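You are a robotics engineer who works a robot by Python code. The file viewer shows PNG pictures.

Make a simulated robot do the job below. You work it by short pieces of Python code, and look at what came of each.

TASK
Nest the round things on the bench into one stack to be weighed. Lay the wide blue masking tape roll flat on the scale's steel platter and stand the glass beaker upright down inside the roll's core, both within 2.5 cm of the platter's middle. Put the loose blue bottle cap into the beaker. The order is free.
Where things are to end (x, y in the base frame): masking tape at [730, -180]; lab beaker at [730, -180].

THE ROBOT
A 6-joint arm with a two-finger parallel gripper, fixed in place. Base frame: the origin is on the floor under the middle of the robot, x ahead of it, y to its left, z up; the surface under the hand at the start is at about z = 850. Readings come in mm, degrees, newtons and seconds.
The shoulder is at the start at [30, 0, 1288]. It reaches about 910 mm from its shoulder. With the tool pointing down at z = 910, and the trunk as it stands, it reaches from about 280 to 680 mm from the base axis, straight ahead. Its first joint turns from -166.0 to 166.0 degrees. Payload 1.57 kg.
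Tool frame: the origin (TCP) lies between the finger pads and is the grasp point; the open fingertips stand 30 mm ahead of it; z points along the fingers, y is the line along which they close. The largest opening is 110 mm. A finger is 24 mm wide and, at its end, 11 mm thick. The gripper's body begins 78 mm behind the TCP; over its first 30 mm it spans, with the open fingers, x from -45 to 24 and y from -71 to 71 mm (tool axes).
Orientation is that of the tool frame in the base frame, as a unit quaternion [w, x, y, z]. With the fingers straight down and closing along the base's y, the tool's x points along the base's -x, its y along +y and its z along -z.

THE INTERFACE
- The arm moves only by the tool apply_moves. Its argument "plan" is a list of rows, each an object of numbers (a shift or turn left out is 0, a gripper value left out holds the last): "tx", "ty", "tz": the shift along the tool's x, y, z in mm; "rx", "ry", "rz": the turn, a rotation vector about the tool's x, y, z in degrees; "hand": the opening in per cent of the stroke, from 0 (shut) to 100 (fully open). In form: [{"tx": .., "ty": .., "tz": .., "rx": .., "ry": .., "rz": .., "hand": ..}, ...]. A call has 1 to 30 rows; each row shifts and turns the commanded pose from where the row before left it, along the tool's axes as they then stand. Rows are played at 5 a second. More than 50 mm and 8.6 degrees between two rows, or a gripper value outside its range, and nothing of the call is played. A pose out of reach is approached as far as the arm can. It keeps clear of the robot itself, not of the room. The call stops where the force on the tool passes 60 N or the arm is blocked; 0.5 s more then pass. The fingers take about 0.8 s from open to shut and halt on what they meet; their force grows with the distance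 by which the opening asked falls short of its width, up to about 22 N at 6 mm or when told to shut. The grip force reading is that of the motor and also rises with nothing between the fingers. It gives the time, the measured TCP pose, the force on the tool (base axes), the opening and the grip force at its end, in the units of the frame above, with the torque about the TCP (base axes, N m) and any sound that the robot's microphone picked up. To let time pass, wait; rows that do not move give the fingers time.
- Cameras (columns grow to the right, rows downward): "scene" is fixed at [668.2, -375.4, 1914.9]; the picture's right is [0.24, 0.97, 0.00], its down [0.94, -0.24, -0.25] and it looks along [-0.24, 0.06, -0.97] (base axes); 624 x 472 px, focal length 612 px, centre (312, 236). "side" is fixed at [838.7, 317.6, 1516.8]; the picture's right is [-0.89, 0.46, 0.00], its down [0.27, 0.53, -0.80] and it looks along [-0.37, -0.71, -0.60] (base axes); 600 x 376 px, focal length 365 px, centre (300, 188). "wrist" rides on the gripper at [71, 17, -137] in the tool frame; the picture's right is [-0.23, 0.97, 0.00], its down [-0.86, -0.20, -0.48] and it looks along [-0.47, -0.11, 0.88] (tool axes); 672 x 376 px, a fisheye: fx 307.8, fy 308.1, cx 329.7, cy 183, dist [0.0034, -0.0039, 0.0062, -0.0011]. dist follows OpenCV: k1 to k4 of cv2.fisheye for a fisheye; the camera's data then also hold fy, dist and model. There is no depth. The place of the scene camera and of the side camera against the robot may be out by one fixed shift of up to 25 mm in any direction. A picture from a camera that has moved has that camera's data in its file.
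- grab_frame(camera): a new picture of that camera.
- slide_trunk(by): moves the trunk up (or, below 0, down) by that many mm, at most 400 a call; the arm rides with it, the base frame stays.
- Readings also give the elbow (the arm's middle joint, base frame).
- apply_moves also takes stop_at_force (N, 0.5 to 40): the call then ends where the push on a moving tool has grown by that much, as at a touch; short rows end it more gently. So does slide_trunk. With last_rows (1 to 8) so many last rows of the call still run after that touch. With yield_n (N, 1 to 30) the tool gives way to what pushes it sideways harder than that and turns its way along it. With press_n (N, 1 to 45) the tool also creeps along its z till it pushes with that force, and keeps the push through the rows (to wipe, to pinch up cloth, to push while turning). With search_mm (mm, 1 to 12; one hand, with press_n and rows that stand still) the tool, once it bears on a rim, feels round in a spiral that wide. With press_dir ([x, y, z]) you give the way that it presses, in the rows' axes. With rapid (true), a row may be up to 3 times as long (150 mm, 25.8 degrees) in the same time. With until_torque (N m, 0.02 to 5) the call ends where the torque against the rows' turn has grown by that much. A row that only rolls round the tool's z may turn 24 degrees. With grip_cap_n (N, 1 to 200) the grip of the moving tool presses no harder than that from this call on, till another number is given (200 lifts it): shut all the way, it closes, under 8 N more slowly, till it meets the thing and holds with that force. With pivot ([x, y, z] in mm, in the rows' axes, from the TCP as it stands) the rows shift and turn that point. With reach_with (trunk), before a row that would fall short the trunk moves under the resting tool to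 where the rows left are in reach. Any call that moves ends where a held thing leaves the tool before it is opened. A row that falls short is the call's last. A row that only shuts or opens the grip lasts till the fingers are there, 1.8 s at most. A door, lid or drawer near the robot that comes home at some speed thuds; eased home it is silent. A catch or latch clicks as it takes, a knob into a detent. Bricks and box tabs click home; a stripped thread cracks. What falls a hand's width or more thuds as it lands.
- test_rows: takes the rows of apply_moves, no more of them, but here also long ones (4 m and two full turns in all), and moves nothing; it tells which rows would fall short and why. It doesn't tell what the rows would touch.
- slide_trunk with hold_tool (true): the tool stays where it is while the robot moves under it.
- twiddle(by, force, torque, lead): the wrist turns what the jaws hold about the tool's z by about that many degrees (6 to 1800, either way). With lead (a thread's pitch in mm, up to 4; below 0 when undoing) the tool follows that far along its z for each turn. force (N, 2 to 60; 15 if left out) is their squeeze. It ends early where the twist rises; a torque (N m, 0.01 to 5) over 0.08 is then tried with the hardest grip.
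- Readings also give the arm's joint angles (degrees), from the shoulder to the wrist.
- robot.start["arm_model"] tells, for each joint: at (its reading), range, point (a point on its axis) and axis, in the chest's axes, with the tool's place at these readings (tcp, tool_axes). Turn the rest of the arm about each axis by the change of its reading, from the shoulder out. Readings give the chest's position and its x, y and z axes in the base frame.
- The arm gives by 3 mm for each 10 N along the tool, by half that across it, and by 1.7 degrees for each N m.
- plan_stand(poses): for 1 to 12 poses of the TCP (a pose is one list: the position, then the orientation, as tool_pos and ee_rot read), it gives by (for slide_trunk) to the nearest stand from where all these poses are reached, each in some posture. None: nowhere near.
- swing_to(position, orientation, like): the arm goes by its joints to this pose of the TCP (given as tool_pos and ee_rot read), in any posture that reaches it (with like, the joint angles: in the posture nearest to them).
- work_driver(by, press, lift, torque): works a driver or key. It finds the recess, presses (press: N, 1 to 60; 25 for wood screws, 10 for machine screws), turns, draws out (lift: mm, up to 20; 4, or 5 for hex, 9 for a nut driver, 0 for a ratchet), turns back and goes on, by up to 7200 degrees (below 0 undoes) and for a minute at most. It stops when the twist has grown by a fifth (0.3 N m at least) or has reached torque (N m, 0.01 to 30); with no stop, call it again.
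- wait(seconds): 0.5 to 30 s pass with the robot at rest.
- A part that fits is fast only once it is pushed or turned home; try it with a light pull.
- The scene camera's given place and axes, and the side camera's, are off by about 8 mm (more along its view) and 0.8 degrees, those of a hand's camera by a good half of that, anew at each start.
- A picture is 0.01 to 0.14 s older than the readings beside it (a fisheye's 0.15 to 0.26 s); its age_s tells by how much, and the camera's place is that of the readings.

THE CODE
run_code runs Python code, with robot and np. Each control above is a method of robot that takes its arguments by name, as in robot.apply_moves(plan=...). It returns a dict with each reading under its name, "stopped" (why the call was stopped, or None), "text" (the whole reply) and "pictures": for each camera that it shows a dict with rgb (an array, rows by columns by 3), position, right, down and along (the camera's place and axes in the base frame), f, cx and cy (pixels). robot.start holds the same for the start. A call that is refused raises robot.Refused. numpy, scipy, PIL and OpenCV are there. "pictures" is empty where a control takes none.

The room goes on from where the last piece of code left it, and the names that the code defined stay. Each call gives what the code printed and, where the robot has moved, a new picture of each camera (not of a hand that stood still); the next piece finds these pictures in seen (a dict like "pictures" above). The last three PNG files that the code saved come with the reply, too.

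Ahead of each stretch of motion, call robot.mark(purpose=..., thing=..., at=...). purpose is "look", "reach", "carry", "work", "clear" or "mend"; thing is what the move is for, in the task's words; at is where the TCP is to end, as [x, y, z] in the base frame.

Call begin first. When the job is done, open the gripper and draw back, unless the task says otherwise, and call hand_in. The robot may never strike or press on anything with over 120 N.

Request:
begin()

```text
The code runs in /workdir/runs/start0.
time: 0.0
tool_pos: [209.8, -445.5, 1212.4]
ee_rot: [0.0, 0.0, 1.0, 0.0]
force: [0.0, -0.5, -0.5]
ft_torque: [0.01, -0.02, 0.01]
grip_width: 109.9
gripper_force: 0.0
joint angles: [67.9, 26.6, 0.0, 92.6, -19.8, 71.5, -87.7]
elbow: [101.5, -173.3, 1578.0]
trunk travel left (down, up): [-281.0, 309.0]
chest position: [0.2, -0.5, 1289.2]
chest axes: [[1.0, 0.0002, 0.0], [-0.0002, 1.0, 0.0], [0.0, 0.0, 1.0]]
at 0 s; pictures: scene, wrist, side
```

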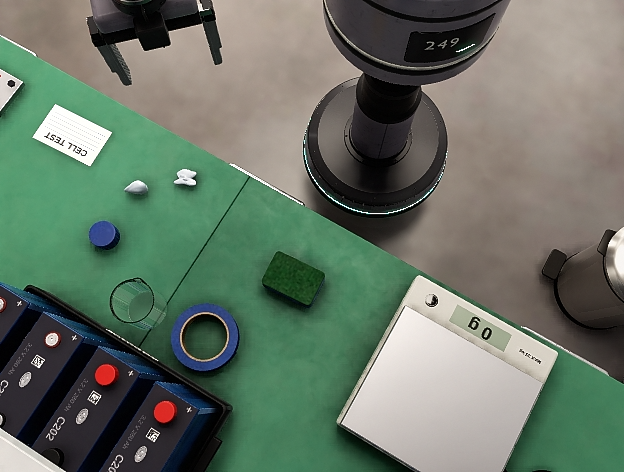

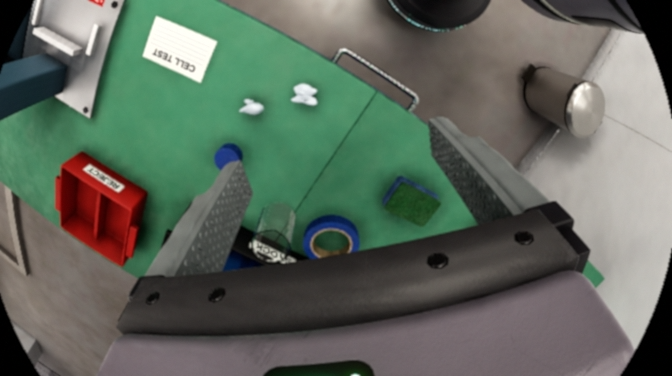

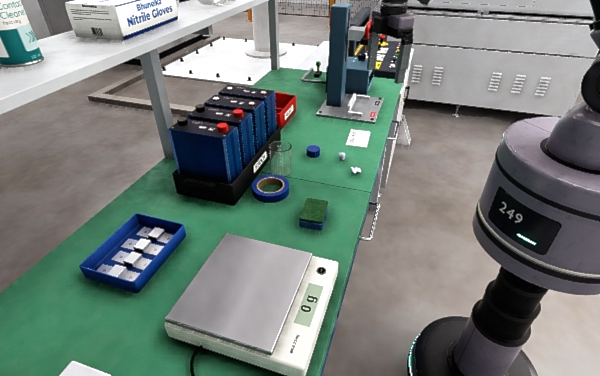

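```python
import pprint
from PIL import Image
S=robot.start
for k,v in S.items():
    if k!='pictures': print(k, v)
for n,p in S['pictures'].items():
    print(n,{k:v for k,v in p.items() if k!='rgb'})
def crop(p,box,s,name):
    im=Image.fromarray(p['rgb']).crop(box)
    im=im.resize((im.width*s,im.height*s),Image.BICUBIC); im.save(name)
crop(S['pictures']['scene'],(70,200,270,400),5,'a.png')
crop(S['pictures']['side'],(230,120,350,220),8,'b.png')
crop(S['pictures']['wrist'],(200,130,380,280),6,'c.png')
```

```text
stopped None
text time: 0.0
tool_pos: [209.8, -445.5, 1212.4]
ee_rot: [0.0, 0.0, 1.0, 0.0]
force: [0.0, -0.5, -0.5]
ft_torque: [0.01, -0.02, 0.01]
grip_width: 109.9
gripper_force: 0.0
joint angles: [67.9, 26.6, 0.0, 92.6, -19.8, 71.5, -87.7]
elbow: [101.5, -173.3, 1578.0]
trunk travel left (down, up): [-281.0, 309.0]
chest position: [0.2, -0.5, 1289.2]
chest axes: [[1.0, 0.0002, 0.0], [-0.0002, 1.0, 0.0], [0.0, 0.0, 1.0]]
time 0.0
tool_pos [209.8, -445.5, 1212.4]
ee_rot [0.0, 0.0, 1.0, 0.0]
force [0.0, -0.5, -0.5]
ft_torque [0.01, -0.02, 0.01]
grip_width 109.9
gripper_force 0.0
joint angles [67.9, 26.6, 0.0, 92.6, -19.8, 71.5, -87.7]
elbow [101.5, -173.3, 1578.0]
trunk travel left (down, up) [-281.0, 309.0]
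chest position [0.2, -0.5, 1289.2]
chest axes [[1.0, 0.0002, 0.0], [-0.0002, 1.0, 0.0], [0.0, 0.0, 1.0]]
arm_model {'at': [67.94, 26.6, 0.0, 92.62, -19.8, 71.49, -87.74], 'range': [[-164.0, 164.0], [-84.0, 118.0], [0.0, 0.0], [2.0, 147.0], [-164.0, 164.0], [-164.0, 164.0], [-172.0, 172.0]], 'point': [[30.0, 0.0, -161.9], [30.0, 0.0, 0.0], [47.3, -42.7, 92.1], [100.0, -172.7, 290.5], [139.9, -271.2, 272.9], [210.5, -445.4, 167.7], [210.5, -445.4, 97.7]], 'axis': [[0.0, 0.0, -1.0], [0.9268, 0.3757, 0.0], [0.0, 0.0, 0.0], [0.9268, 0.3757, 0.0], [0.3279, -0.8088, -0.4882], [0.8652, 0.0342, -0.5002], [0.0, 0.0, -1.0]], 'slides': [False, False, False, False, False, False, False], 'tcp': [210.5, -445.4, -75.3], 'tool_axes': [[-1.0, -0.0002, 0.0001], [-0.0002, 1.0, 0.0], [0.0, 0.0, -1.0]]}
scene {'position': array([ 668.2, -375.4, 1914.9]), 'right': array([0.245 , 0.9695, 0.    ]), 'down': array([ 0.939 , -0.2373, -0.249 ]), 'along': array([-0.2414,  0.061 , -0.9685]), 'f': 612.2, 'cx': 312.0, 'cy': 236.0, 'age_s': 0.12}
wrist {'position': array([ 139.3, -428.8, 1349.3]), 'right': array([ 2.267e-01,  9.739e-01, -3.000e-04]), 'down': array([ 0.8556, -0.1991,  0.4779]), 'along': array([ 0.4654, -0.1086, -0.8784]), 'f': 307.8, 'cx': 329.7, 'cy': 183.0, 'fy': 308.1, 'dist': array([ 0.0034, -0.0039,  0.0062, -0.0011]), 'model': 'fisheye', 'age_s': 0.207}
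side {'position': array([ 838.7,  317.6, 1516.8]), 'right': array([-0.8901,  0.4557,  0.    ]), 'down': array([ 0.2719,  0.531 , -0.8026]), 'along': array([-0.3658, -0.7144, -0.5965]), 'f': 365.2, 'cx': 300.0, 'cy': 188.0, 'age_s': 0.105}
at 0 s; pictures: a.png, b.png, c.png
```

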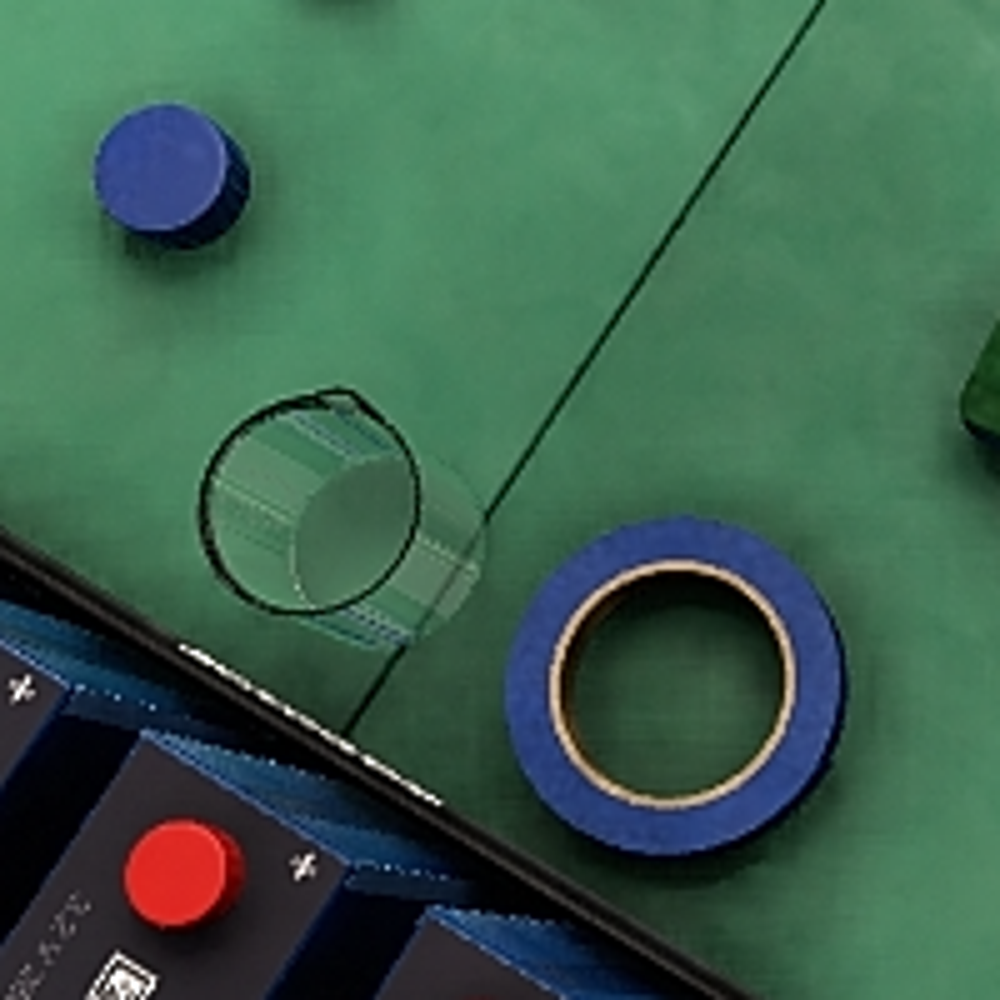

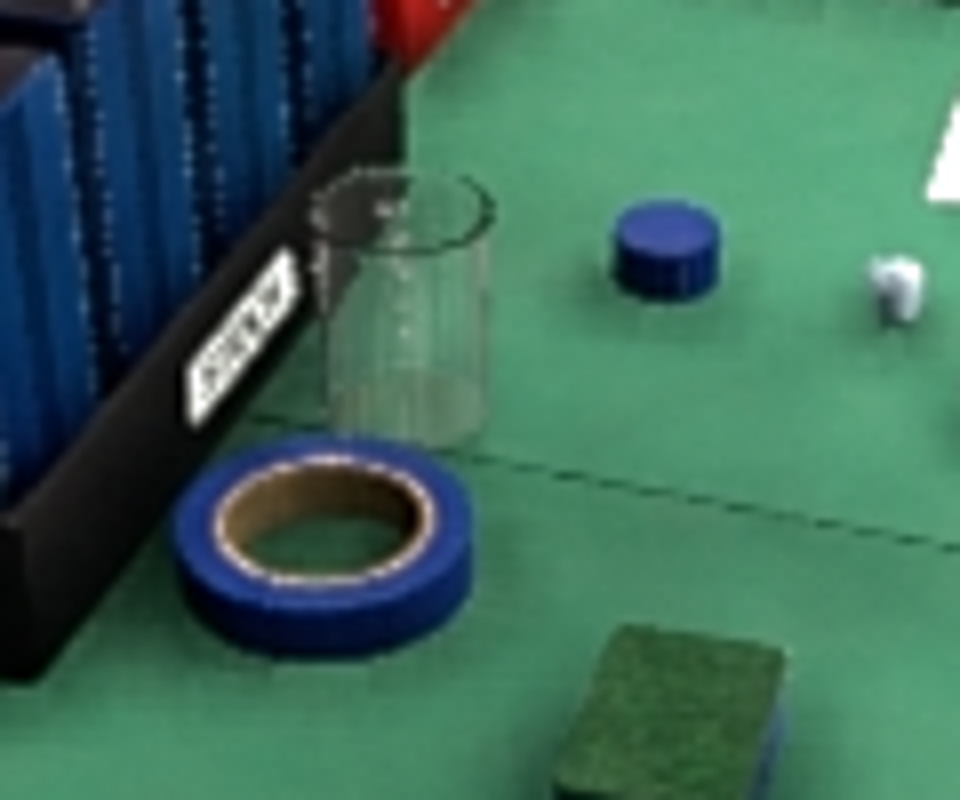

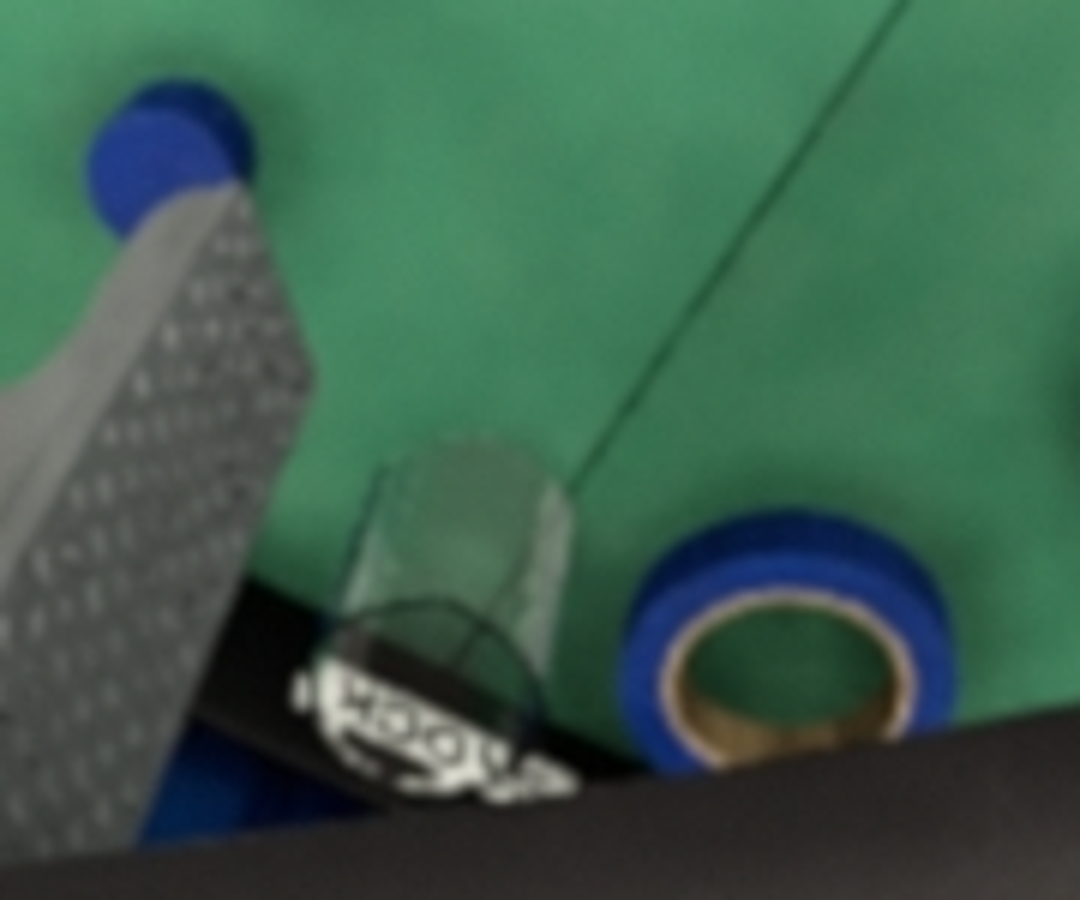

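```python
import cv2
from scipy.spatial.transform import Rotation as Rot
from scipy.optimize import least_squares
def ray(p,u,v):
    if p.get('model')=='fisheye':
        x=(u-p['cx'])/p['f']; y=(v-p['cy'])/p['fy']
        td=np.hypot(x,y); k=p['dist']; t=td
        for _ in range(20):
            t=td/(1+k[0]*t**2+k[1]*t**4+k[2]*t**6+k[3]*t**8)
        s=np.sin(t)/td if td>1e-9 else 1
        d=np.array(p['right'])*x*s+np.array(p['down'])*y*s+np.array(p['along'])*np.cos(t)
    else:
        d=np.array(p['right'])*(u-p['cx'])/p['f']+np.array(p['down'])*(v-p['cy'])/p['f']+np.array(p['along'])
    return np.array(p['position'],float),d/np.linalg.norm(d)
def proj(p,X):
    X=np.atleast_2d(np.array(X,float))-np.array(p['position'])
    x=X@np.array(p['right']);y=X@np.array(p['down']);z=X@np.array(p['along'])
    if p.get('model')=='fisheye':
        r=np.hypot(x,y);t=np.arctan2(r,z);k=p['dist']
        td=t*(1+k[0]*t**2+k[1]*t**4+k[2]*t**6+k[3]*t**8)
        return np.stack([p['cx']+p['f']*td*x/r,p['cy']+p['fy']*td*y/r],1)
    return np.stack([p['cx']+p['f']*x/z,p['cy']+p['f']*y/z],1)
def onz(p,u,v,z):
    o,d=ray(p,u,v); return o+d*(z-o[2])/d[2]
def tri(obs):
    A=np.zeros((3,3));b=np.zeros(3);R=[ray(*o) for o in obs]
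    for o,d in R:
        M=np.eye(3)-np.outer(d,d);A+=M;b+=M@o
    X=np.linalg.solve(A,b)
    return X.round(1),[round(float(np.linalg.norm(np.cross(X-o,d))),1) for o,d in R]
P=S['pictures'];sc,sd,wr=P['scene'],P['side'],P['wrist']
f_sc=lambda x,y:(sc,70+x/5-.5,200+y/5-.5)
f_sd=lambda x,y:(sd,230+x/8-.5,120+y/8-.5)
f_wr=lambda x,y:(wr,200+x/6-.5,130+y/6-.5)
for n,a,b,c in [('cap top',(160,168),(667,229),(158,172)),('beaker rim',(310,506),(403,210),(427,697)),('beaker base',(390,553),(407,413),(480,520)),('tape top',(673,685),(324,520),(789,690))]:
    o=[f_sc(*a),f_sd(*b),f_wr(*c)]
    print(n,tri(o),tri(o[:2]),tri([o[0],o[2]]),tri(o[1:]))
crop(sc,(320,260,580,472),4,'a.png')
crop(sd,(150,220,360,376),5,'b.png')
crop(sd,(150,60,330,220),6,'c.png')
```

```text
cap top (array([ 301.5, -661.3,  862.8]), [11.9, 13.3, 4.7]) (array([ 294.6, -669.4,  853.3]), [11.6, 11.6]) (array([ 307.9, -668.1,  853.9]), [4.8, 4.8]) (array([ 298.3, -649.5,  871.6]), [5.8, 5.8])
beaker rim (array([ 449.9, -610.9,  939.4]), [12.5, 13.9, 5.0]) (array([ 444.2, -619.6,  928.6]), [11.9, 11.9]) (array([ 458.3, -616.2,  935.2]), [5.2, 5.2]) (array([ 444.1, -600.6,  945.7]), [6.2, 6.2])
beaker base (array([ 452.6, -609.5,  844.7]), [13.2, 14.3, 5.5]) (array([ 446.5, -619.1,  832. ]), [12.3, 12.3]) (array([ 460.9, -614.9,  839.6]), [6.2, 6.2]) (array([ 447.2, -598.6,  852.1]), [6.5, 6.5])
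tape top (array([ 525.3, -520. ,  872. ]), [12.2, 12.7, 4.7]) (array([ 521.2, -527.3,  861.4]), [11.3, 11.3]) (array([ 533.3, -523.8,  868.2]), [5.9, 5.9]) (array([ 519.6, -511.9,  877.5]), [5.7, 5.7])
at 0 s; pictures: a.png, b.png, c.png
```

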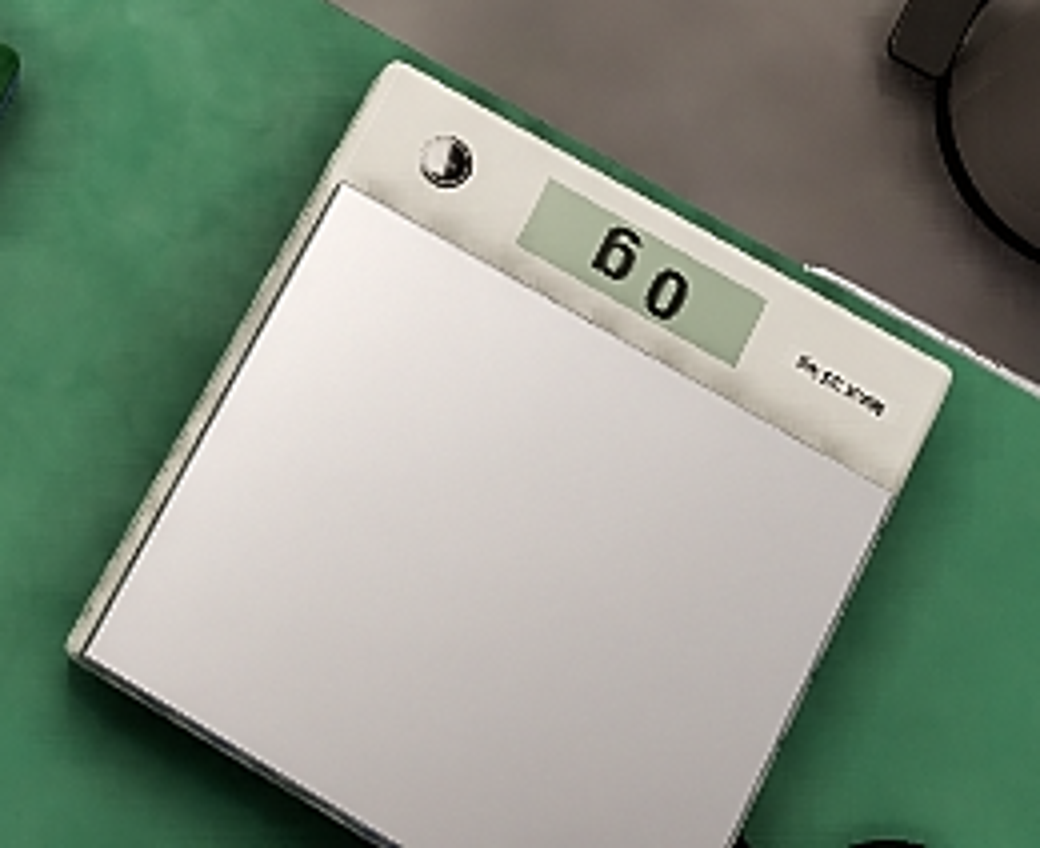

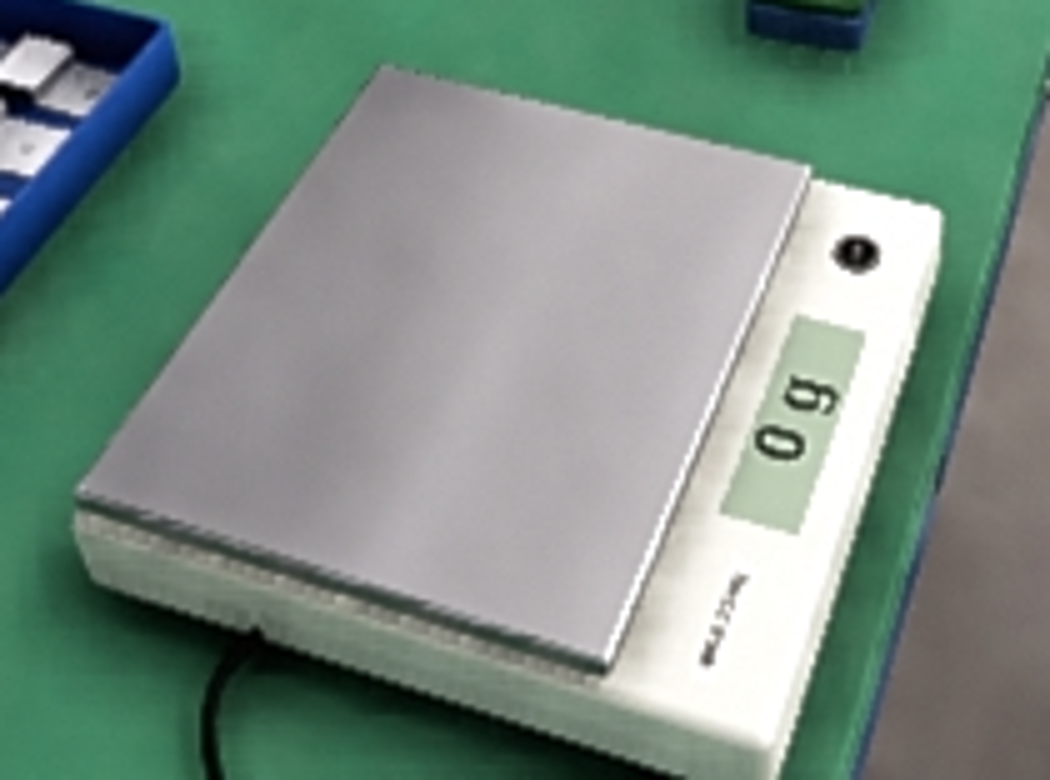

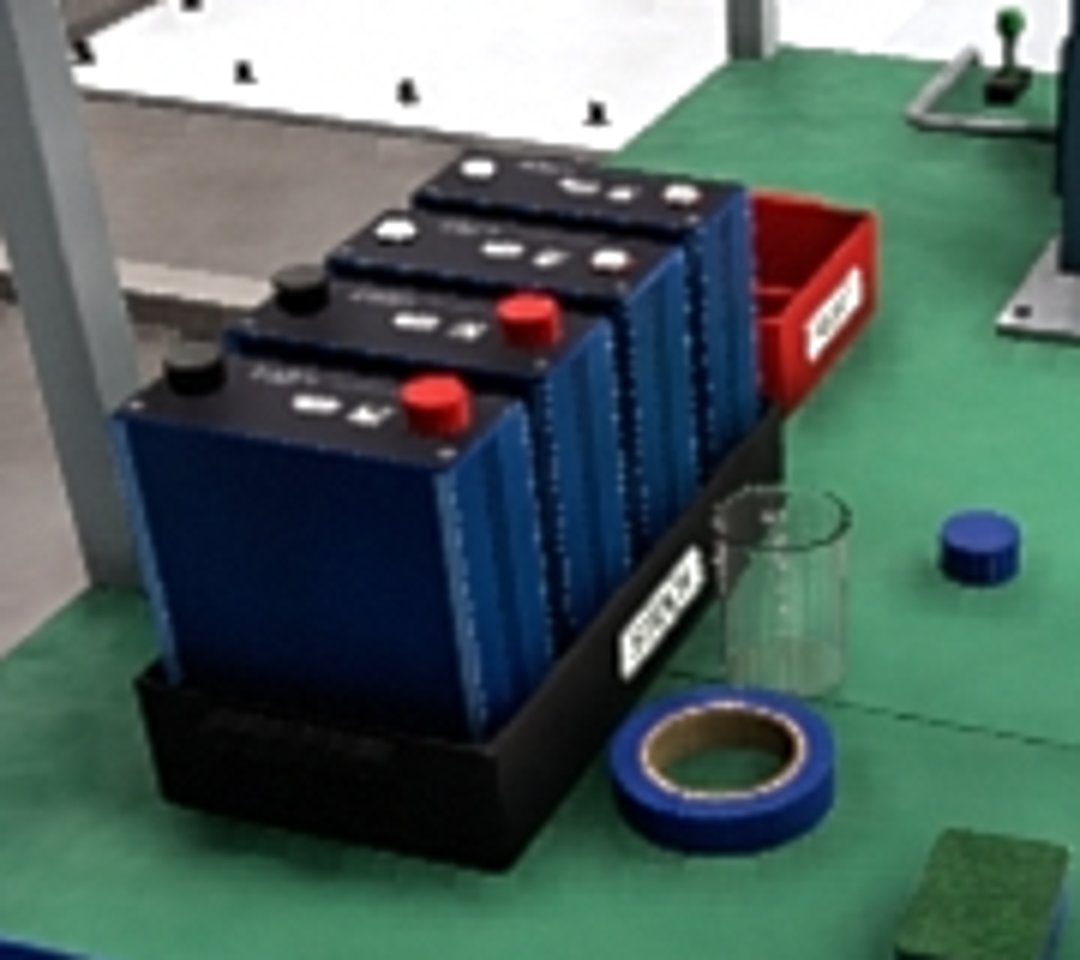

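```python
crop(sc,(0,0,260,210),4,'a.png')
crop(sd,(300,0,460,190),6,'b.png')
crop(wr,(0,0,480,260),3,'c.png')
```

```text
at 0 s; pictures: a.png, b.png, c.png
```

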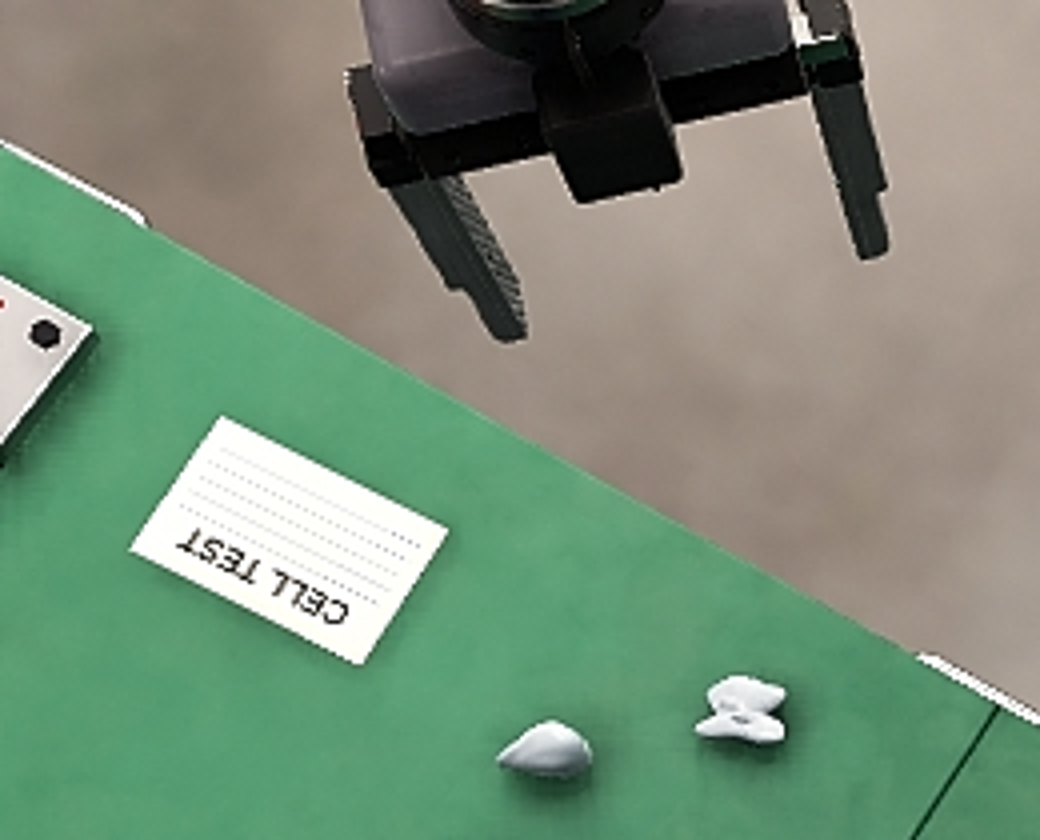

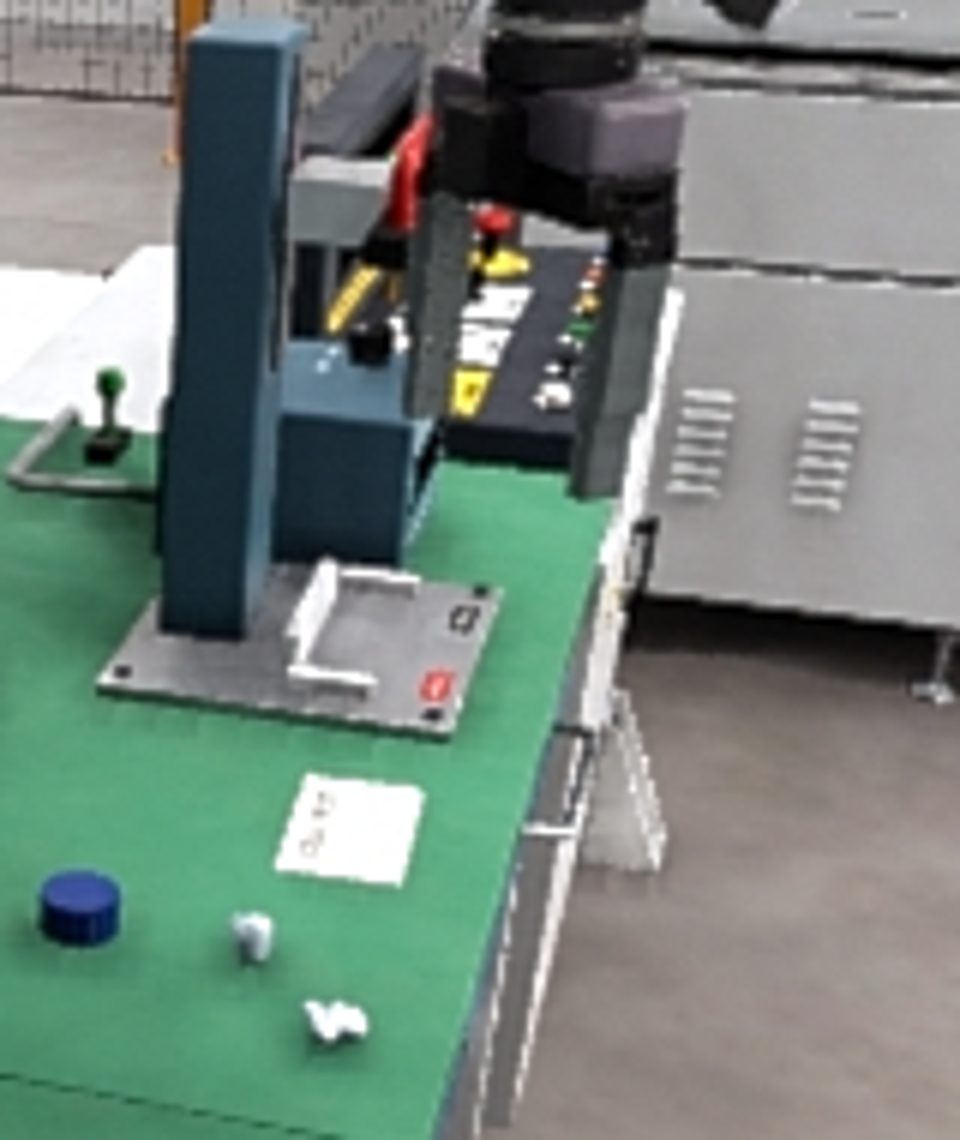

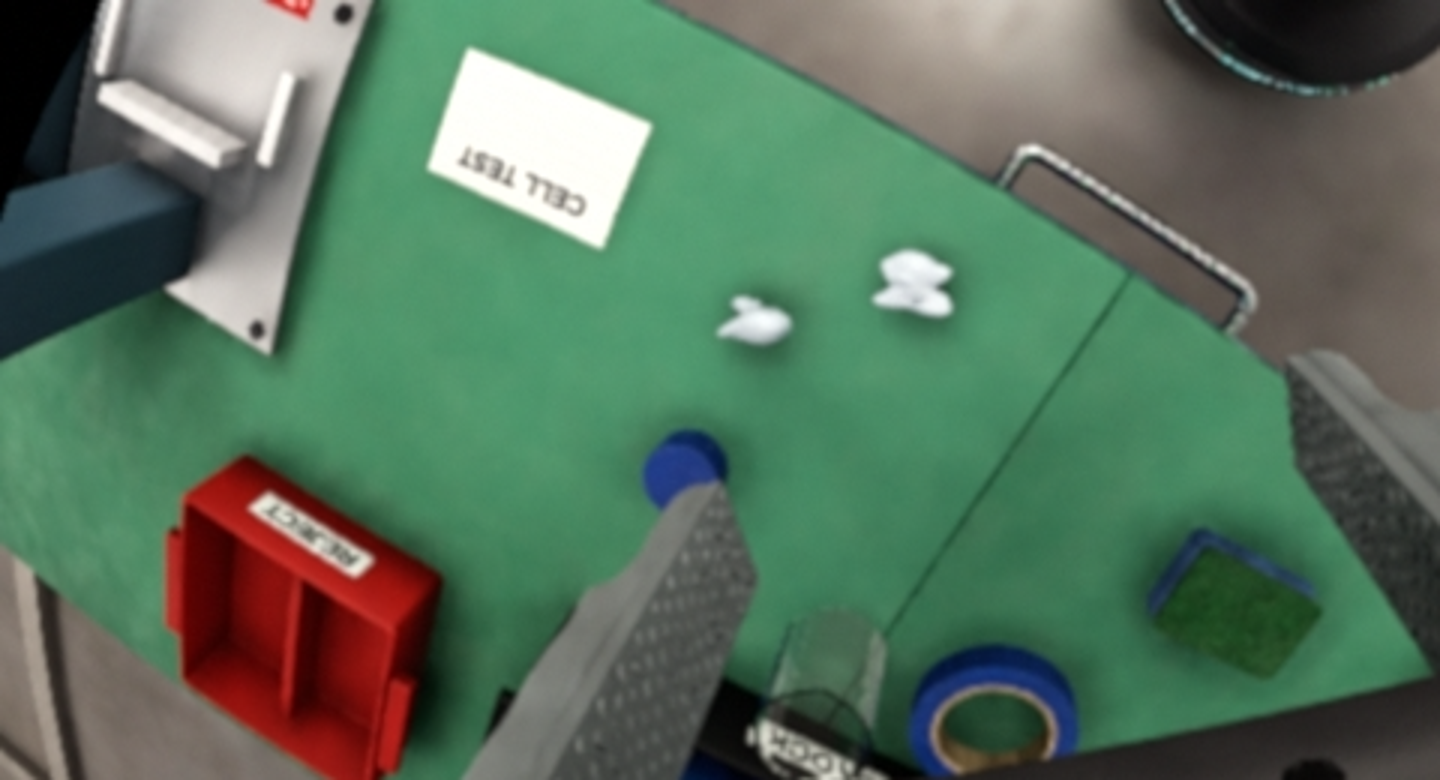

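```python
def px(x0,y0,s): return lambda x,y:(x0+x/s-.5,y0+y/s-.5)
A1=px(70,200,5);B1=px(230,120,8);C1=px(200,130,6)
A2=px(320,260,4);B2=px(150,220,5);B3=px(150,60,6)
A4=px(0,0,4);B4=px(300,0,6);C4=px(0,0,3)
cams={'sc':sc,'sd':sd,'w0':wr}
pts={
'cap':{'sc':A1(160,168),'sd':B1(667,229),'w0':C1(158,172)},
'brim':{'sc':A1(310,506),'sd':B1(403,210),'w0':C1(427,697)},
'bbase':{'sc':A1(390,553),'sd':B1(407,413),'w0':C1(480,520)},
'tape':{'sc':A1(673,685),'sd':B1(324,520),'w0':C1(789,690)},
'c1':{'sc':A4(221,416),'sd':B4(425,787),'w0':C4(468,46)},
'c2':{'sc':A4(450,529),'sd':B4(402,885),'w0':C4(653,124)},
'c3':{'sc':A4(362,665),'sd':B4(274,871),'w0':C4(603,249)},
'c4':{'sc':A4(129,549),'sd':B4(307,773),'w0':C4(426,168)},
'screw':{'sc':A4(45,333),'sd':B4(432,714),'w0':C4(343,14)},
'seam':{'sc':A4(998,707),'w0':C4(1131,272)},
'p1':{'sc':A2(343,183),'sd':B2(809,167)},
'p2':{'sc':A2(892,491),'sd':B2(606,662)},
'p4':{'sc':A2(86,655),'sd':B2(381,65)},
'red1':{'sc':A1(178,873),'sd':B3(528,308)},
'red0':{'sc':(164.5,411.5),'sd':B3(436,391)},
'fL':{'sc':A4(510,335),'sd':B4(428,415)},
'fR':{'sc':A4(872,252),'sd':B4(593,495)},
}
def adj(p,d):
    q=dict(p);R=Rot.from_rotvec(np.radians(d[3:6])).as_matrix()
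    q['position']=np.array(p['position'])+d[:3]
    for k in('right','down','along'): q[k]=R@np.array(p[k])
    return q
names=list(pts)
X0=np.array([tri([(cams[c],*uv) for c,uv in pts[n].items()])[0] for n in names])
def unpack(x):
    sh=x[:3];d1=x[3:9].copy();d2=x[9:15].copy();d3=x[15:21]
    d1[:3]+=sh;d2[:3]+=sh
    return {'sc':adj(sc,d1),'sd':adj(sd,d2),'w0':adj(wr,d3)},dict(zip(names,x[21:].reshape(-1,3)))
def res(x):
    C,X=unpack(x);r=[x[:3]/12,x[3:6]/8,x[6:9]/.6,x[9:12]/8,x[12:15]/.6,x[15:18]/3,x[18:21]/.35]
    for n in names:
        for c,uv in pts[n].items(): r.append((proj(C[c],X[n])[0]-uv)/(1.2 if n[0]=='f' else .5))
    r.append([(X[n][2]-850)/5 for n in('c1','seam')])
    r.append([(X[n][2]-X['seam'][2])/1 for n in('c1','c2','c3','c4')])
    r.append([(X[n][2]-X['p1'][2])/1 for n in('p2','p4')])
    r.append((X['brim'][:2]-X['bbase'][:2])/1)
    r.append((X['fL']-[209.8,-445.5-60.5,1182.4])/3);r.append((X['fR']-[209.8,-445.5+60.5,1182.4])/3)
    return np.concatenate(r)
sol=least_squares(res,np.r_[np.zeros(21),X0.ravel()])
C,X=unpack(sol.x);print(sol.cost,sol.x[:21].round(2))
for n in names: print(n,X[n].round(1),{c:(proj(C[c],X[n])[0]-uv).round(1) for c,uv in pts[n].items()})
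print('platter',(X['p2']+X['p4'])/2)
```

```text
15.159985512365742 [-2.47  4.29  3.56 -5.37  1.49  0.55  0.24  0.15 -0.12  4.27  0.42  1.04
 -0.17  0.23  0.66 -0.4  -2.05 -1.71 -0.17  0.24 -0.15]
cap [ 299.4 -658.3  870.9] {'sc': array([ 0., -0.]), 'sd': array([0.2, 0.2]), 'w0': array([-0.1,  0.1])}
brim [ 447.6 -609.7  943.7] {'sc': array([0.3, 0.2]), 'sd': array([-0.3,  0. ]), 'w0': array([0.2, 0.2])}
bbase [ 449.1 -609.   849.2] {'sc': array([ 0. , -0.4]), 'sd': array([-0.3, -0.2]), 'w0': array([-0.4, -0.4])}
tape [ 522.1 -519.5  874.8] {'sc': array([-0.4, -0. ]), 'sd': array([-0.2,  0. ]), 'w0': array([ 0.5, -0.1])}
c1 [  16.4 -708.7  850.2] {'sc': array([-0. , -0.2]), 'sd': array([0.1, 0.4]), 'w0': array([-0. ,  0.1])}
c2 [ 102.3 -612.4  850.4] {'sc': array([0.2, 0.4]), 'sd': array([-0.1, -0.1]), 'w0': array([-0.2, -0.3])}
c3 [ 160.1 -663.7  850.3] {'sc': array([0. , 0.6]), 'sd': array([ 0.3, -0.5]), 'w0': array([ 0. , -0.4])}
c4 [  73.9 -760.8  850.2] {'sc': array([-0.2, -0.1]), 'sd': array([0.2, 0.2]), 'w0': array([0.2, 0.2])}
screw [ -39.3 -779.9  862.2] {'sc': array([-0.1,  0.2]), 'sd': array([ 0.3, -0.1]), 'w0': array([ 0., -0.])}
seam [ 250.5 -381.2  850.1] {'sc': array([ 0.3, -0.6]), 'w0': array([-0.3,  0.5])}
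p1 [ 559.6 -181.9  915.6] {'sc': array([0.1, 0. ]), 'sd': array([ 0. , -0.2])}
p2 [732.2  -5.3 916.1] {'sc': array([-0.2,  0.3]), 'sd': array([0.3, 0.2])}
p4 [ 712.9 -332.4  915.3] {'sc': array([ 0.1, -0.1]), 'sd': array([-0.1, -0.2])}
red1 [ 565.6 -628.3 1078.7] {'sc': array([-0. ,  0.1]), 'sd': array([ 0.2, -0. ])}
red0 [ 632.4 -560.  1080.2] {'sc': array([-0. , -0.1]), 'sd': array([-0.2,  0. ])}
fL [ 210.  -505.8 1182.5] {'sc': array([ 0.1, -0.7]), 'sd': array([-1.4,  0.6])}
fR [ 210.1 -383.4 1183.6] {'sc': array([-0.3, -0.6]), 'sd': array([-1. ,  1.1])}
platter [ 722.54492036 -168.84702536  915.6784119 ]
at 0 s; pictures: none, as the robot has not moved
```

```python
cs,cd,cw=C['sc'],C['sd'],C['w0']
def circ(Pn):
    Pn=np.array(Pn)[:,:2];A=np.c_[2*Pn,np.ones(len(Pn))];s=np.linalg.lstsq(A,(Pn**2).sum(1),rcond=None)[0]
    return s[:2].round(1),round(2*np.sqrt(s[2]+s[0]**2+s[1]**2),1)
print('tape out',circ([onz(cs,*A1(*u),875) for u in [(505,690),(842,680),(678,516),(668,856)]]))
print('tape in',circ([onz(cs,*A1(*u),875) for u in [(561,688),(785,682),(675,572),(671,797)]]))
print('beaker rim',circ([onz(cs,*A1(*u),944) for u in [(198,510),(422,500),(300,615),(290,399)]]))
print('beaker base',circ([onz(cs,*A1(*u),850) for u in [(292,550),(487,545),(390,455),(385,650)]]))
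print('cap',circ([onz(cs,*A1(*u),871) for u in [(95,172),(226,165),(163,103),(158,234)]]))
# bench axes
e1=X['p2']-X['p1'];e1[2]=0;e1/=np.linalg.norm(e1);e2=np.array([e1[1],-e1[0],0]);print(e1,e2)
a=onz(cs,*A4(150,227),850);b=onz(cs,*A2(330,0),850);u_=(b-a)/np.linalg.norm(b-a);v_=np.array([u_[1],-u_[0],0]);print('bench u,v',u_,v_)
UV=lambda p:np.round([np.dot(p,u_),np.dot(p,v_),p[2]],1)
for n in('cap','brim','tape','red0','red1','p1','p2','p4','seam'):print(n,UV(X[n]))
for n,o in {'cell0 corner near':[(cs,216,408),(cd,*B3(443,472))],'cell1 corner':[(cs,*A1(346,860)),(cd,*B3(537,380))],'cell1 corner b':[(cs,*A1(142,735)),(cd,*B3(607,320))],'tray corner':[(cs,232,406),(cd,*B3(492,748))],'tray far corner':[(cs,29,285),(cd,*B3(782,405))]}.items():
    t=tri(o);print(n,t,UV(t[0]))
# shelf edge
for z in (1250,1300,1350,1400):
    print(z,[UV(onz(cs,*u,z)) for u in[(0,430),(66,471)]],[UV(onz(cd,*u,z)) for u in[(0,100),(250,1)]])
crop(sc,(0,260,260,472),4,'a.png')
crop(sd,(0,0,300,200),4,'b.png')
```

```text
tape out (array([ 522. , -518.6]), np.float64(113.8))
tape in (array([ 521.9, -518.8]), np.float64(75.5))
beaker rim (array([ 446.7, -609.8]), np.float64(71.1))
beaker base (array([ 449.4, -609.1]), np.float64(68.2))
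cap (array([ 299.5, -658.1]), np.float64(47.1))
[0.698998   0.71512362 0.        ] [ 0.71512362 -0.698998    0.        ]
bench u,v [0.70048833 0.71366386 0.        ] [ 0.71366386 -0.70048833  0.        ]
cap [-260.1  674.8  870.9]
brim [-121.6  746.5  943.7]
tape [ -5.  736.6 874.8]
red0 [  43.3  843.6 1080.2]
red1 [ -52.2  843.8 1078.7]
p1 [262.2 526.8 915.6]
p2 [509.1 526.2 916.1]
p4 [262.1 741.6 915.3]
seam [-96.6 445.8 850.1]
cell0 corner near (array([ 646.9, -494.6, 1075.4]), [2.1, 2.1]) [ 100.2  808.1 1075.4]
cell1 corner (array([ 574. , -589.5, 1060.2]), [2.7, 2.7]) [ -18.6  822.6 1060.2]
cell1 corner b (array([ 524.3, -637.5, 1060.3]), [0.2, 0.2]) [ -87.7  820.7 1060.3]
tray corner (array([ 645.2, -490.3,  934.2]), [0.2, 0.2]) [102.  803.9 934.2]
tray far corner (array([ 373.8, -776.1,  917.2]), [0.1, 0.1]) [-292.   810.4  917.2]
1250 [array([ -62.9,  922.2, 1250. ]), array([  20.2,  920.4, 1250. ])] [array([ 380., 1101., 1250.]), array([-699.6, 1083. , 1250. ])]
1300 [array([ -43.3,  907.8, 1300. ]), array([  33.5,  906.2, 1300. ])] [array([ 460.8,  967.1, 1300. ]), array([-419.9,  952.4, 1300. ])]
1350 [array([ -23.7,  893.5, 1350. ]), array([  46.9,  891.9, 1350. ])] [array([ 541.7,  833.2, 1350. ]), array([-140.2,  821.8, 1350. ])]
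1400 [array([  -4.2,  879.1, 1400. ]), array([  60.2,  877.7, 1400. ])] [array([ 622.5,  699.2, 1400. ]), array([ 139.6,  691.2, 1400. ])]
at 0 s; pictures: a.png, b.png
```

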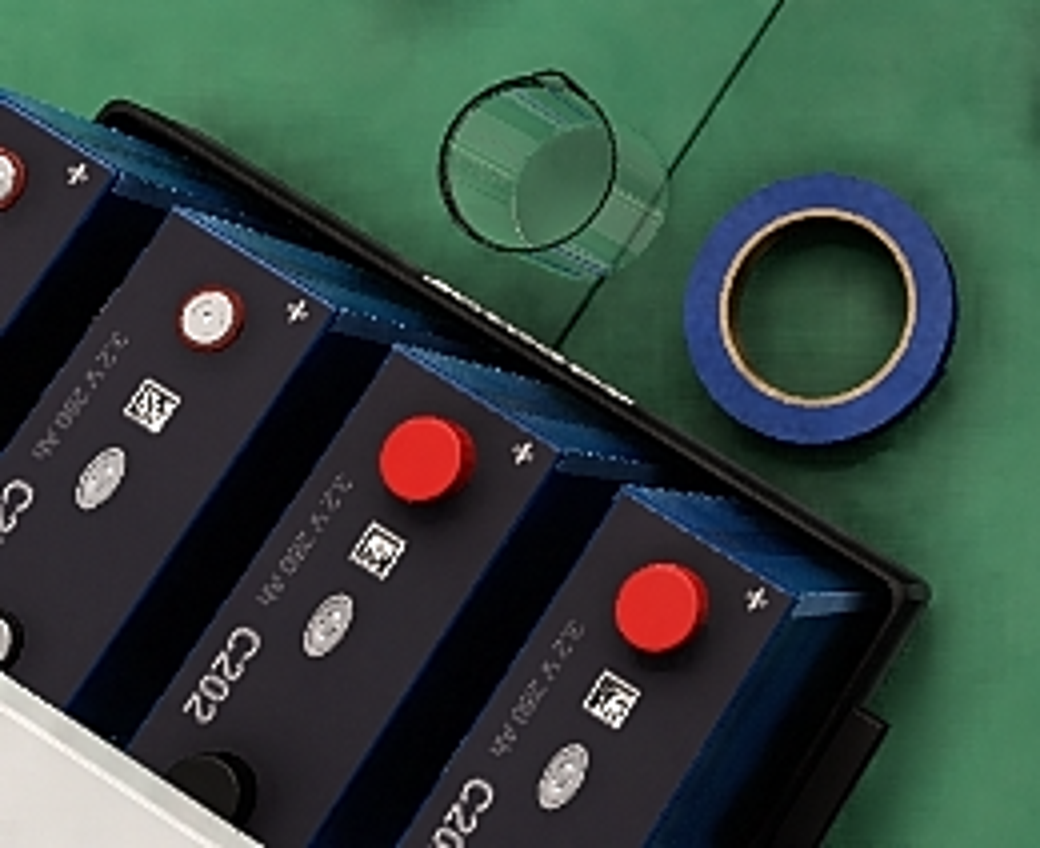

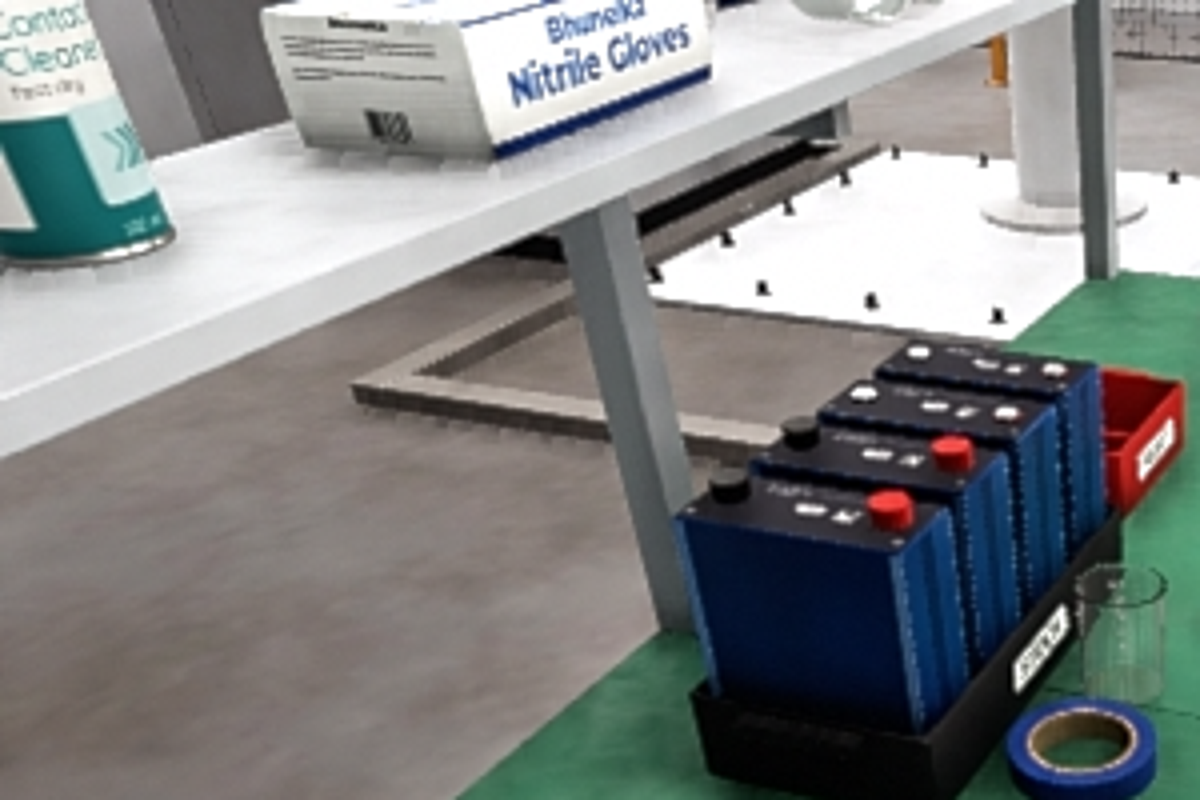

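```python
def Ryaw(deg): return Rot.from_euler('z',deg,degrees=True)*Rot.from_quat([0,1,0,0])
def q_of(R):
    x,y,z,w=R.as_quat();return [float(w),float(x),float(y),float(z)]
def R_of(q): return Rot.from_quat([q[1],q[2],q[3],q[0]])
RG=Ryaw(-44.5);print(RG.as_matrix().round(3))
tape=np.array([522,-519,0.]);g=tape+47.5*u_
poses=[[g[0],g[1],883],[g[0],g[1],1000],[448,-609,915],[448,-609,1060],[299.5,-658,890],[727,-175,975],[727,-175,1080],[727+33,-175+34,945],[727+33,-175+34,1020]]
r=robot.plan_stand(poses=[list(map(float,p))+q_of(RG) for p in poses]);print(r)
for p in poses: print(p,robot.plan_stand(poses=[list(map(float,p))+q_of(RG)])['text'])
```

```text
[[-0.713  0.701  0.   ]
 [ 0.701  0.713  0.   ]
 [ 0.     0.    -1.   ]]
{'stopped': None, 'text': 'by: None', 'by': None, 'pictures': {}}
[np.float64(555.2731955765562), np.float64(-485.1009667376157), 883] by: None
[np.float64(555.2731955765562), np.float64(-485.1009667376157), 1000] by: None
[448, -609, 915] by: None
[448, -609, 1060] by: None
[299.5, -658, 890] by: None
[727, -175, 975] by: None
[727, -175, 1080] by: None
[760, -141, 945] by: None
[760, -141, 1020] by: None
at 0 s; pictures: scene, wrist, side
```

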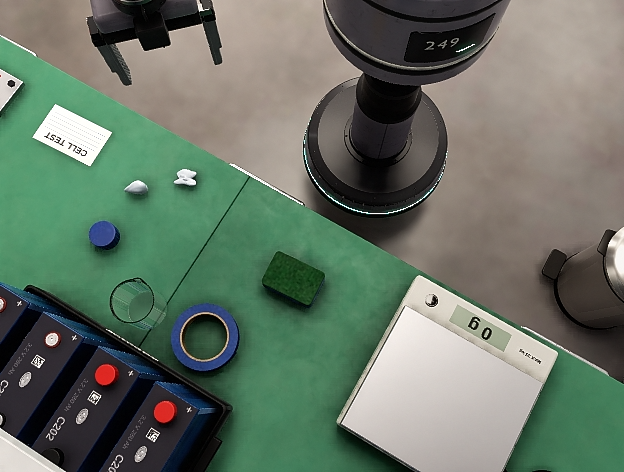

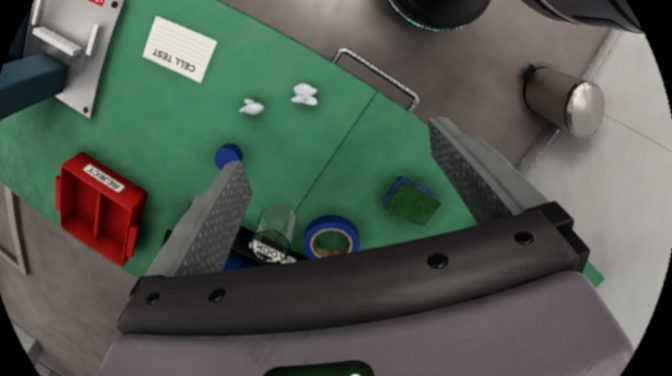

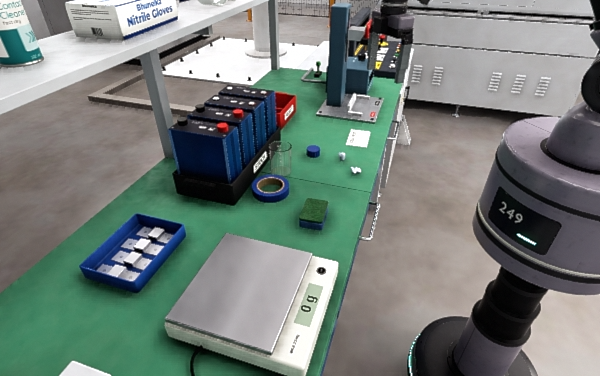

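```python
AM=S['arm_model'];chest=np.array(S['chest position'])
def fk(q):
    T=np.eye(4)
    for i in range(7):
        a=np.array(AM['axis'][i]);
        if not a.any(): continue
        R=Rot.from_rotvec(a/np.linalg.norm(a)*np.radians(q[i]-AM['at'][i])).as_matrix();p=np.array(AM['point'][i])
        M=np.eye(4);M[:3,:3]=R;M[:3,3]=p-R@p;T=T@M
    return T[:3,:3]@np.array(AM['tcp'])+T[:3,3]+chest,Rot.from_matrix(T[:3,:3]@np.array(AM['tool_axes']).T)
def ik(p,R,q0):
    def f(q):
        a,b=fk(q);return np.r_[a-p,(b*R.inv()).as_rotvec()*300,(q-np.array(q0))*1e-3]
    s=least_squares(f,q0);return s.x.round(1),round(np.linalg.norm(s.fun[:6]),1)
def RT(yaw,tilt): return Ryaw(yaw)*Rot.from_euler('y',-tilt,degrees=True)
print(RT(0,25).as_matrix().round(2))
def rad(yaw): return np.array([np.cos(np.radians(yaw)),np.sin(np.radians(yaw)),0])
def lat(yaw): return np.array([-np.sin(np.radians(yaw)),np.cos(np.radians(yaw)),0])
q=AM['at']
for p,y,t in [([296,-652,960],-56,25),([296,-652,892],-56,25),([444,-603,1010],-56,25),([444,-603,980],-56,25),([550,-480,884],-45,25),([550,-480,1000],-45,25),([731,-129,950],-14,25),([448,-609,920],-50,33),([448,-609,1030],-50,33),([727,-175,986],-14,33),([727,-175,1080],-14,33)]:
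    q,e=ik(np.array(p,float),RT(y,t),q);print(p,y,t,q,e,robot.plan_stand(poses=[list(map(float,p))+q_of(RT(y,t))])['text'])
from scipy.spatial.transform import Slerp
from scipy.ndimage import gaussian_filter1d
cur={'p':np.array(S['tool_pos']),'R':R_of(S['ee_rot']),'h':100.}
def mkrows(wps,v=180,w=30,blend=0,start=None):
    """wps: list of (pos,R,hand or None); smooth timing, rounded corners"""
    st=start or cur
    Ps=[st['p']]+[np.array(a[0],float) for a in wps];Rs=[st['R']]+[a[1] for a in wps];H=[st['h']]
    for a in wps:H.append(H[-1] if len(a)<3 or a[2] is None else a[2])
    d=[max(np.linalg.norm(Ps[i+1]-Ps[i])/v,np.degrees((Rs[i].inv()*Rs[i+1]).magnitude())/w,1e-3) for i in range(len(wps))]
    T=np.r_[0,np.cumsum(d)];N=600;tt=np.linspace(0,T[-1],N)
    Pd=np.stack([np.interp(tt,T,np.array(Ps)[:,k]) for k in range(3)],1)
    if blend:
        sg=blend/v/(T[-1]/N);ext=np.r_[2*Pd[0]-Pd[:0:-1],Pd,2*Pd[-1]-Pd[-2::-1]]
        Pd=gaussian_filter1d(ext,sg,axis=0)[N-1:2*N-1]
    sl=Slerp(T,Rot.concatenate(Rs))
    n=max(2,int(np.ceil(T[-1]/.2))+2)
    wgt=np.minimum(1,np.minimum(np.arange(1,n+1),np.arange(n,0,-1))/3);s=np.minimum(np.cumsum(wgt)/wgt.sum(),1)*T[-1]
    rows=[];p0,R0=Ps[0],Rs[0];tr=[]
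    useh=any(abs(h-H[0])>1e-6 for h in H)
    for t in s:
        p=np.array([np.interp(t,tt,Pd[:,k]) for k in range(3)]);R=sl(t)
        dp=R0.inv().apply(p-p0);rv=np.degrees((R0.inv()*R).as_rotvec())
        row=dict(zip(('tx','ty','tz','rx','ry','rz'),map(float,np.r_[dp,rv])))
        if useh: row['hand']=float(np.interp(t,T,H))
        rows.append(row);p0,R0=p,R;tr.append(p)
    return rows,H[-1],np.array(tr)
def upd(r):
    global last
    last=r;cur['p']=np.array(r['tool_pos']);cur['R']=R_of(r['ee_rot'])
def go(wps,v=180,w=30,blend=0,**kw):
    rows,h,_=mkrows(wps,v,w,blend)
    r=robot.apply_moves(plan=rows,**kw);upd(r);cur['h']=h
    print(r['text']);print('err',(cur['p']-wps[-1][0]).round(1),np.degrees((cur['R']*wps[-1][1].inv()).as_rotvec()).round(2));return r
Rc=RT(-56,25)
capg=np.array([299.5,-658.2,892.3])-rad(-56)*7
pre=capg-Rc.apply([0,0,60])
rows,h,tr=mkrows([(pre,Rc,68)]);print(pre,len(rows),robot.test_rows(plan=rows)['text'])
```

```text
[[-0.91  0.    0.42]
 [ 0.    1.    0.  ]
 [-0.42  0.   -0.91]]
[296, -652, 960] -56 25 [ 69.8  72.5  -0.   57.8   5.7  30.  -32.2] 0.0 by: -100.0
[296, -652, 892] -56 25 [ 69.8  82.3  -0.   50.1   7.4  27.7 -32.8] 0.0 by: -100.0
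[444, -603, 1010] -56 25 [ 55.4  71.9   0.   48.9 -10.6  39.7  -9.4] 0.0 by: -100.0
[444, -603, 980] -56 25 [ 55.4  75.5   0.   47.  -10.1  37.7  -8.8] 0.0 by: -100.0
[550, -480, 884] -45 25 [42.3 83.9  0.  48.2 -9.7 26.6 -1.6] 0.0 by: -200.0
[550, -480, 1000] -45 25 [ 42.3  67.8  -0.   59.9 -10.6  31.7  -3.4] 0.0 by: 0.0
[731, -129, 950] -14 25 [  9.8  75.2  -0.   53.9 -11.7  30.2  -0.2] 0.0 by: -100.0
[448, -609, 920] -50 33 [ 56.7  81.2   0.   50.2   8.5  18.7 -23.1] 0.0 by: -100.0
[448, -609, 1030] -50 33 [ 56.7  66.6   0.   59.6   3.9  24.5 -21.3] 0.0 by: 0.0
[727, -175, 986] -14 33 [14.1 68.2 -0.  65.6 -3.7 15.2 -4. ] 0.0 by: -100.0
[727, -175, 1080] -14 33 [14.1 57.6  0.  68.8 -5.9 23.8 -6.2] 0.0 by: 0.0
[ 281.40614171 -631.37475192  946.67846722] 13 every row is in reach
at 0 s; pictures: scene, wrist, side
```

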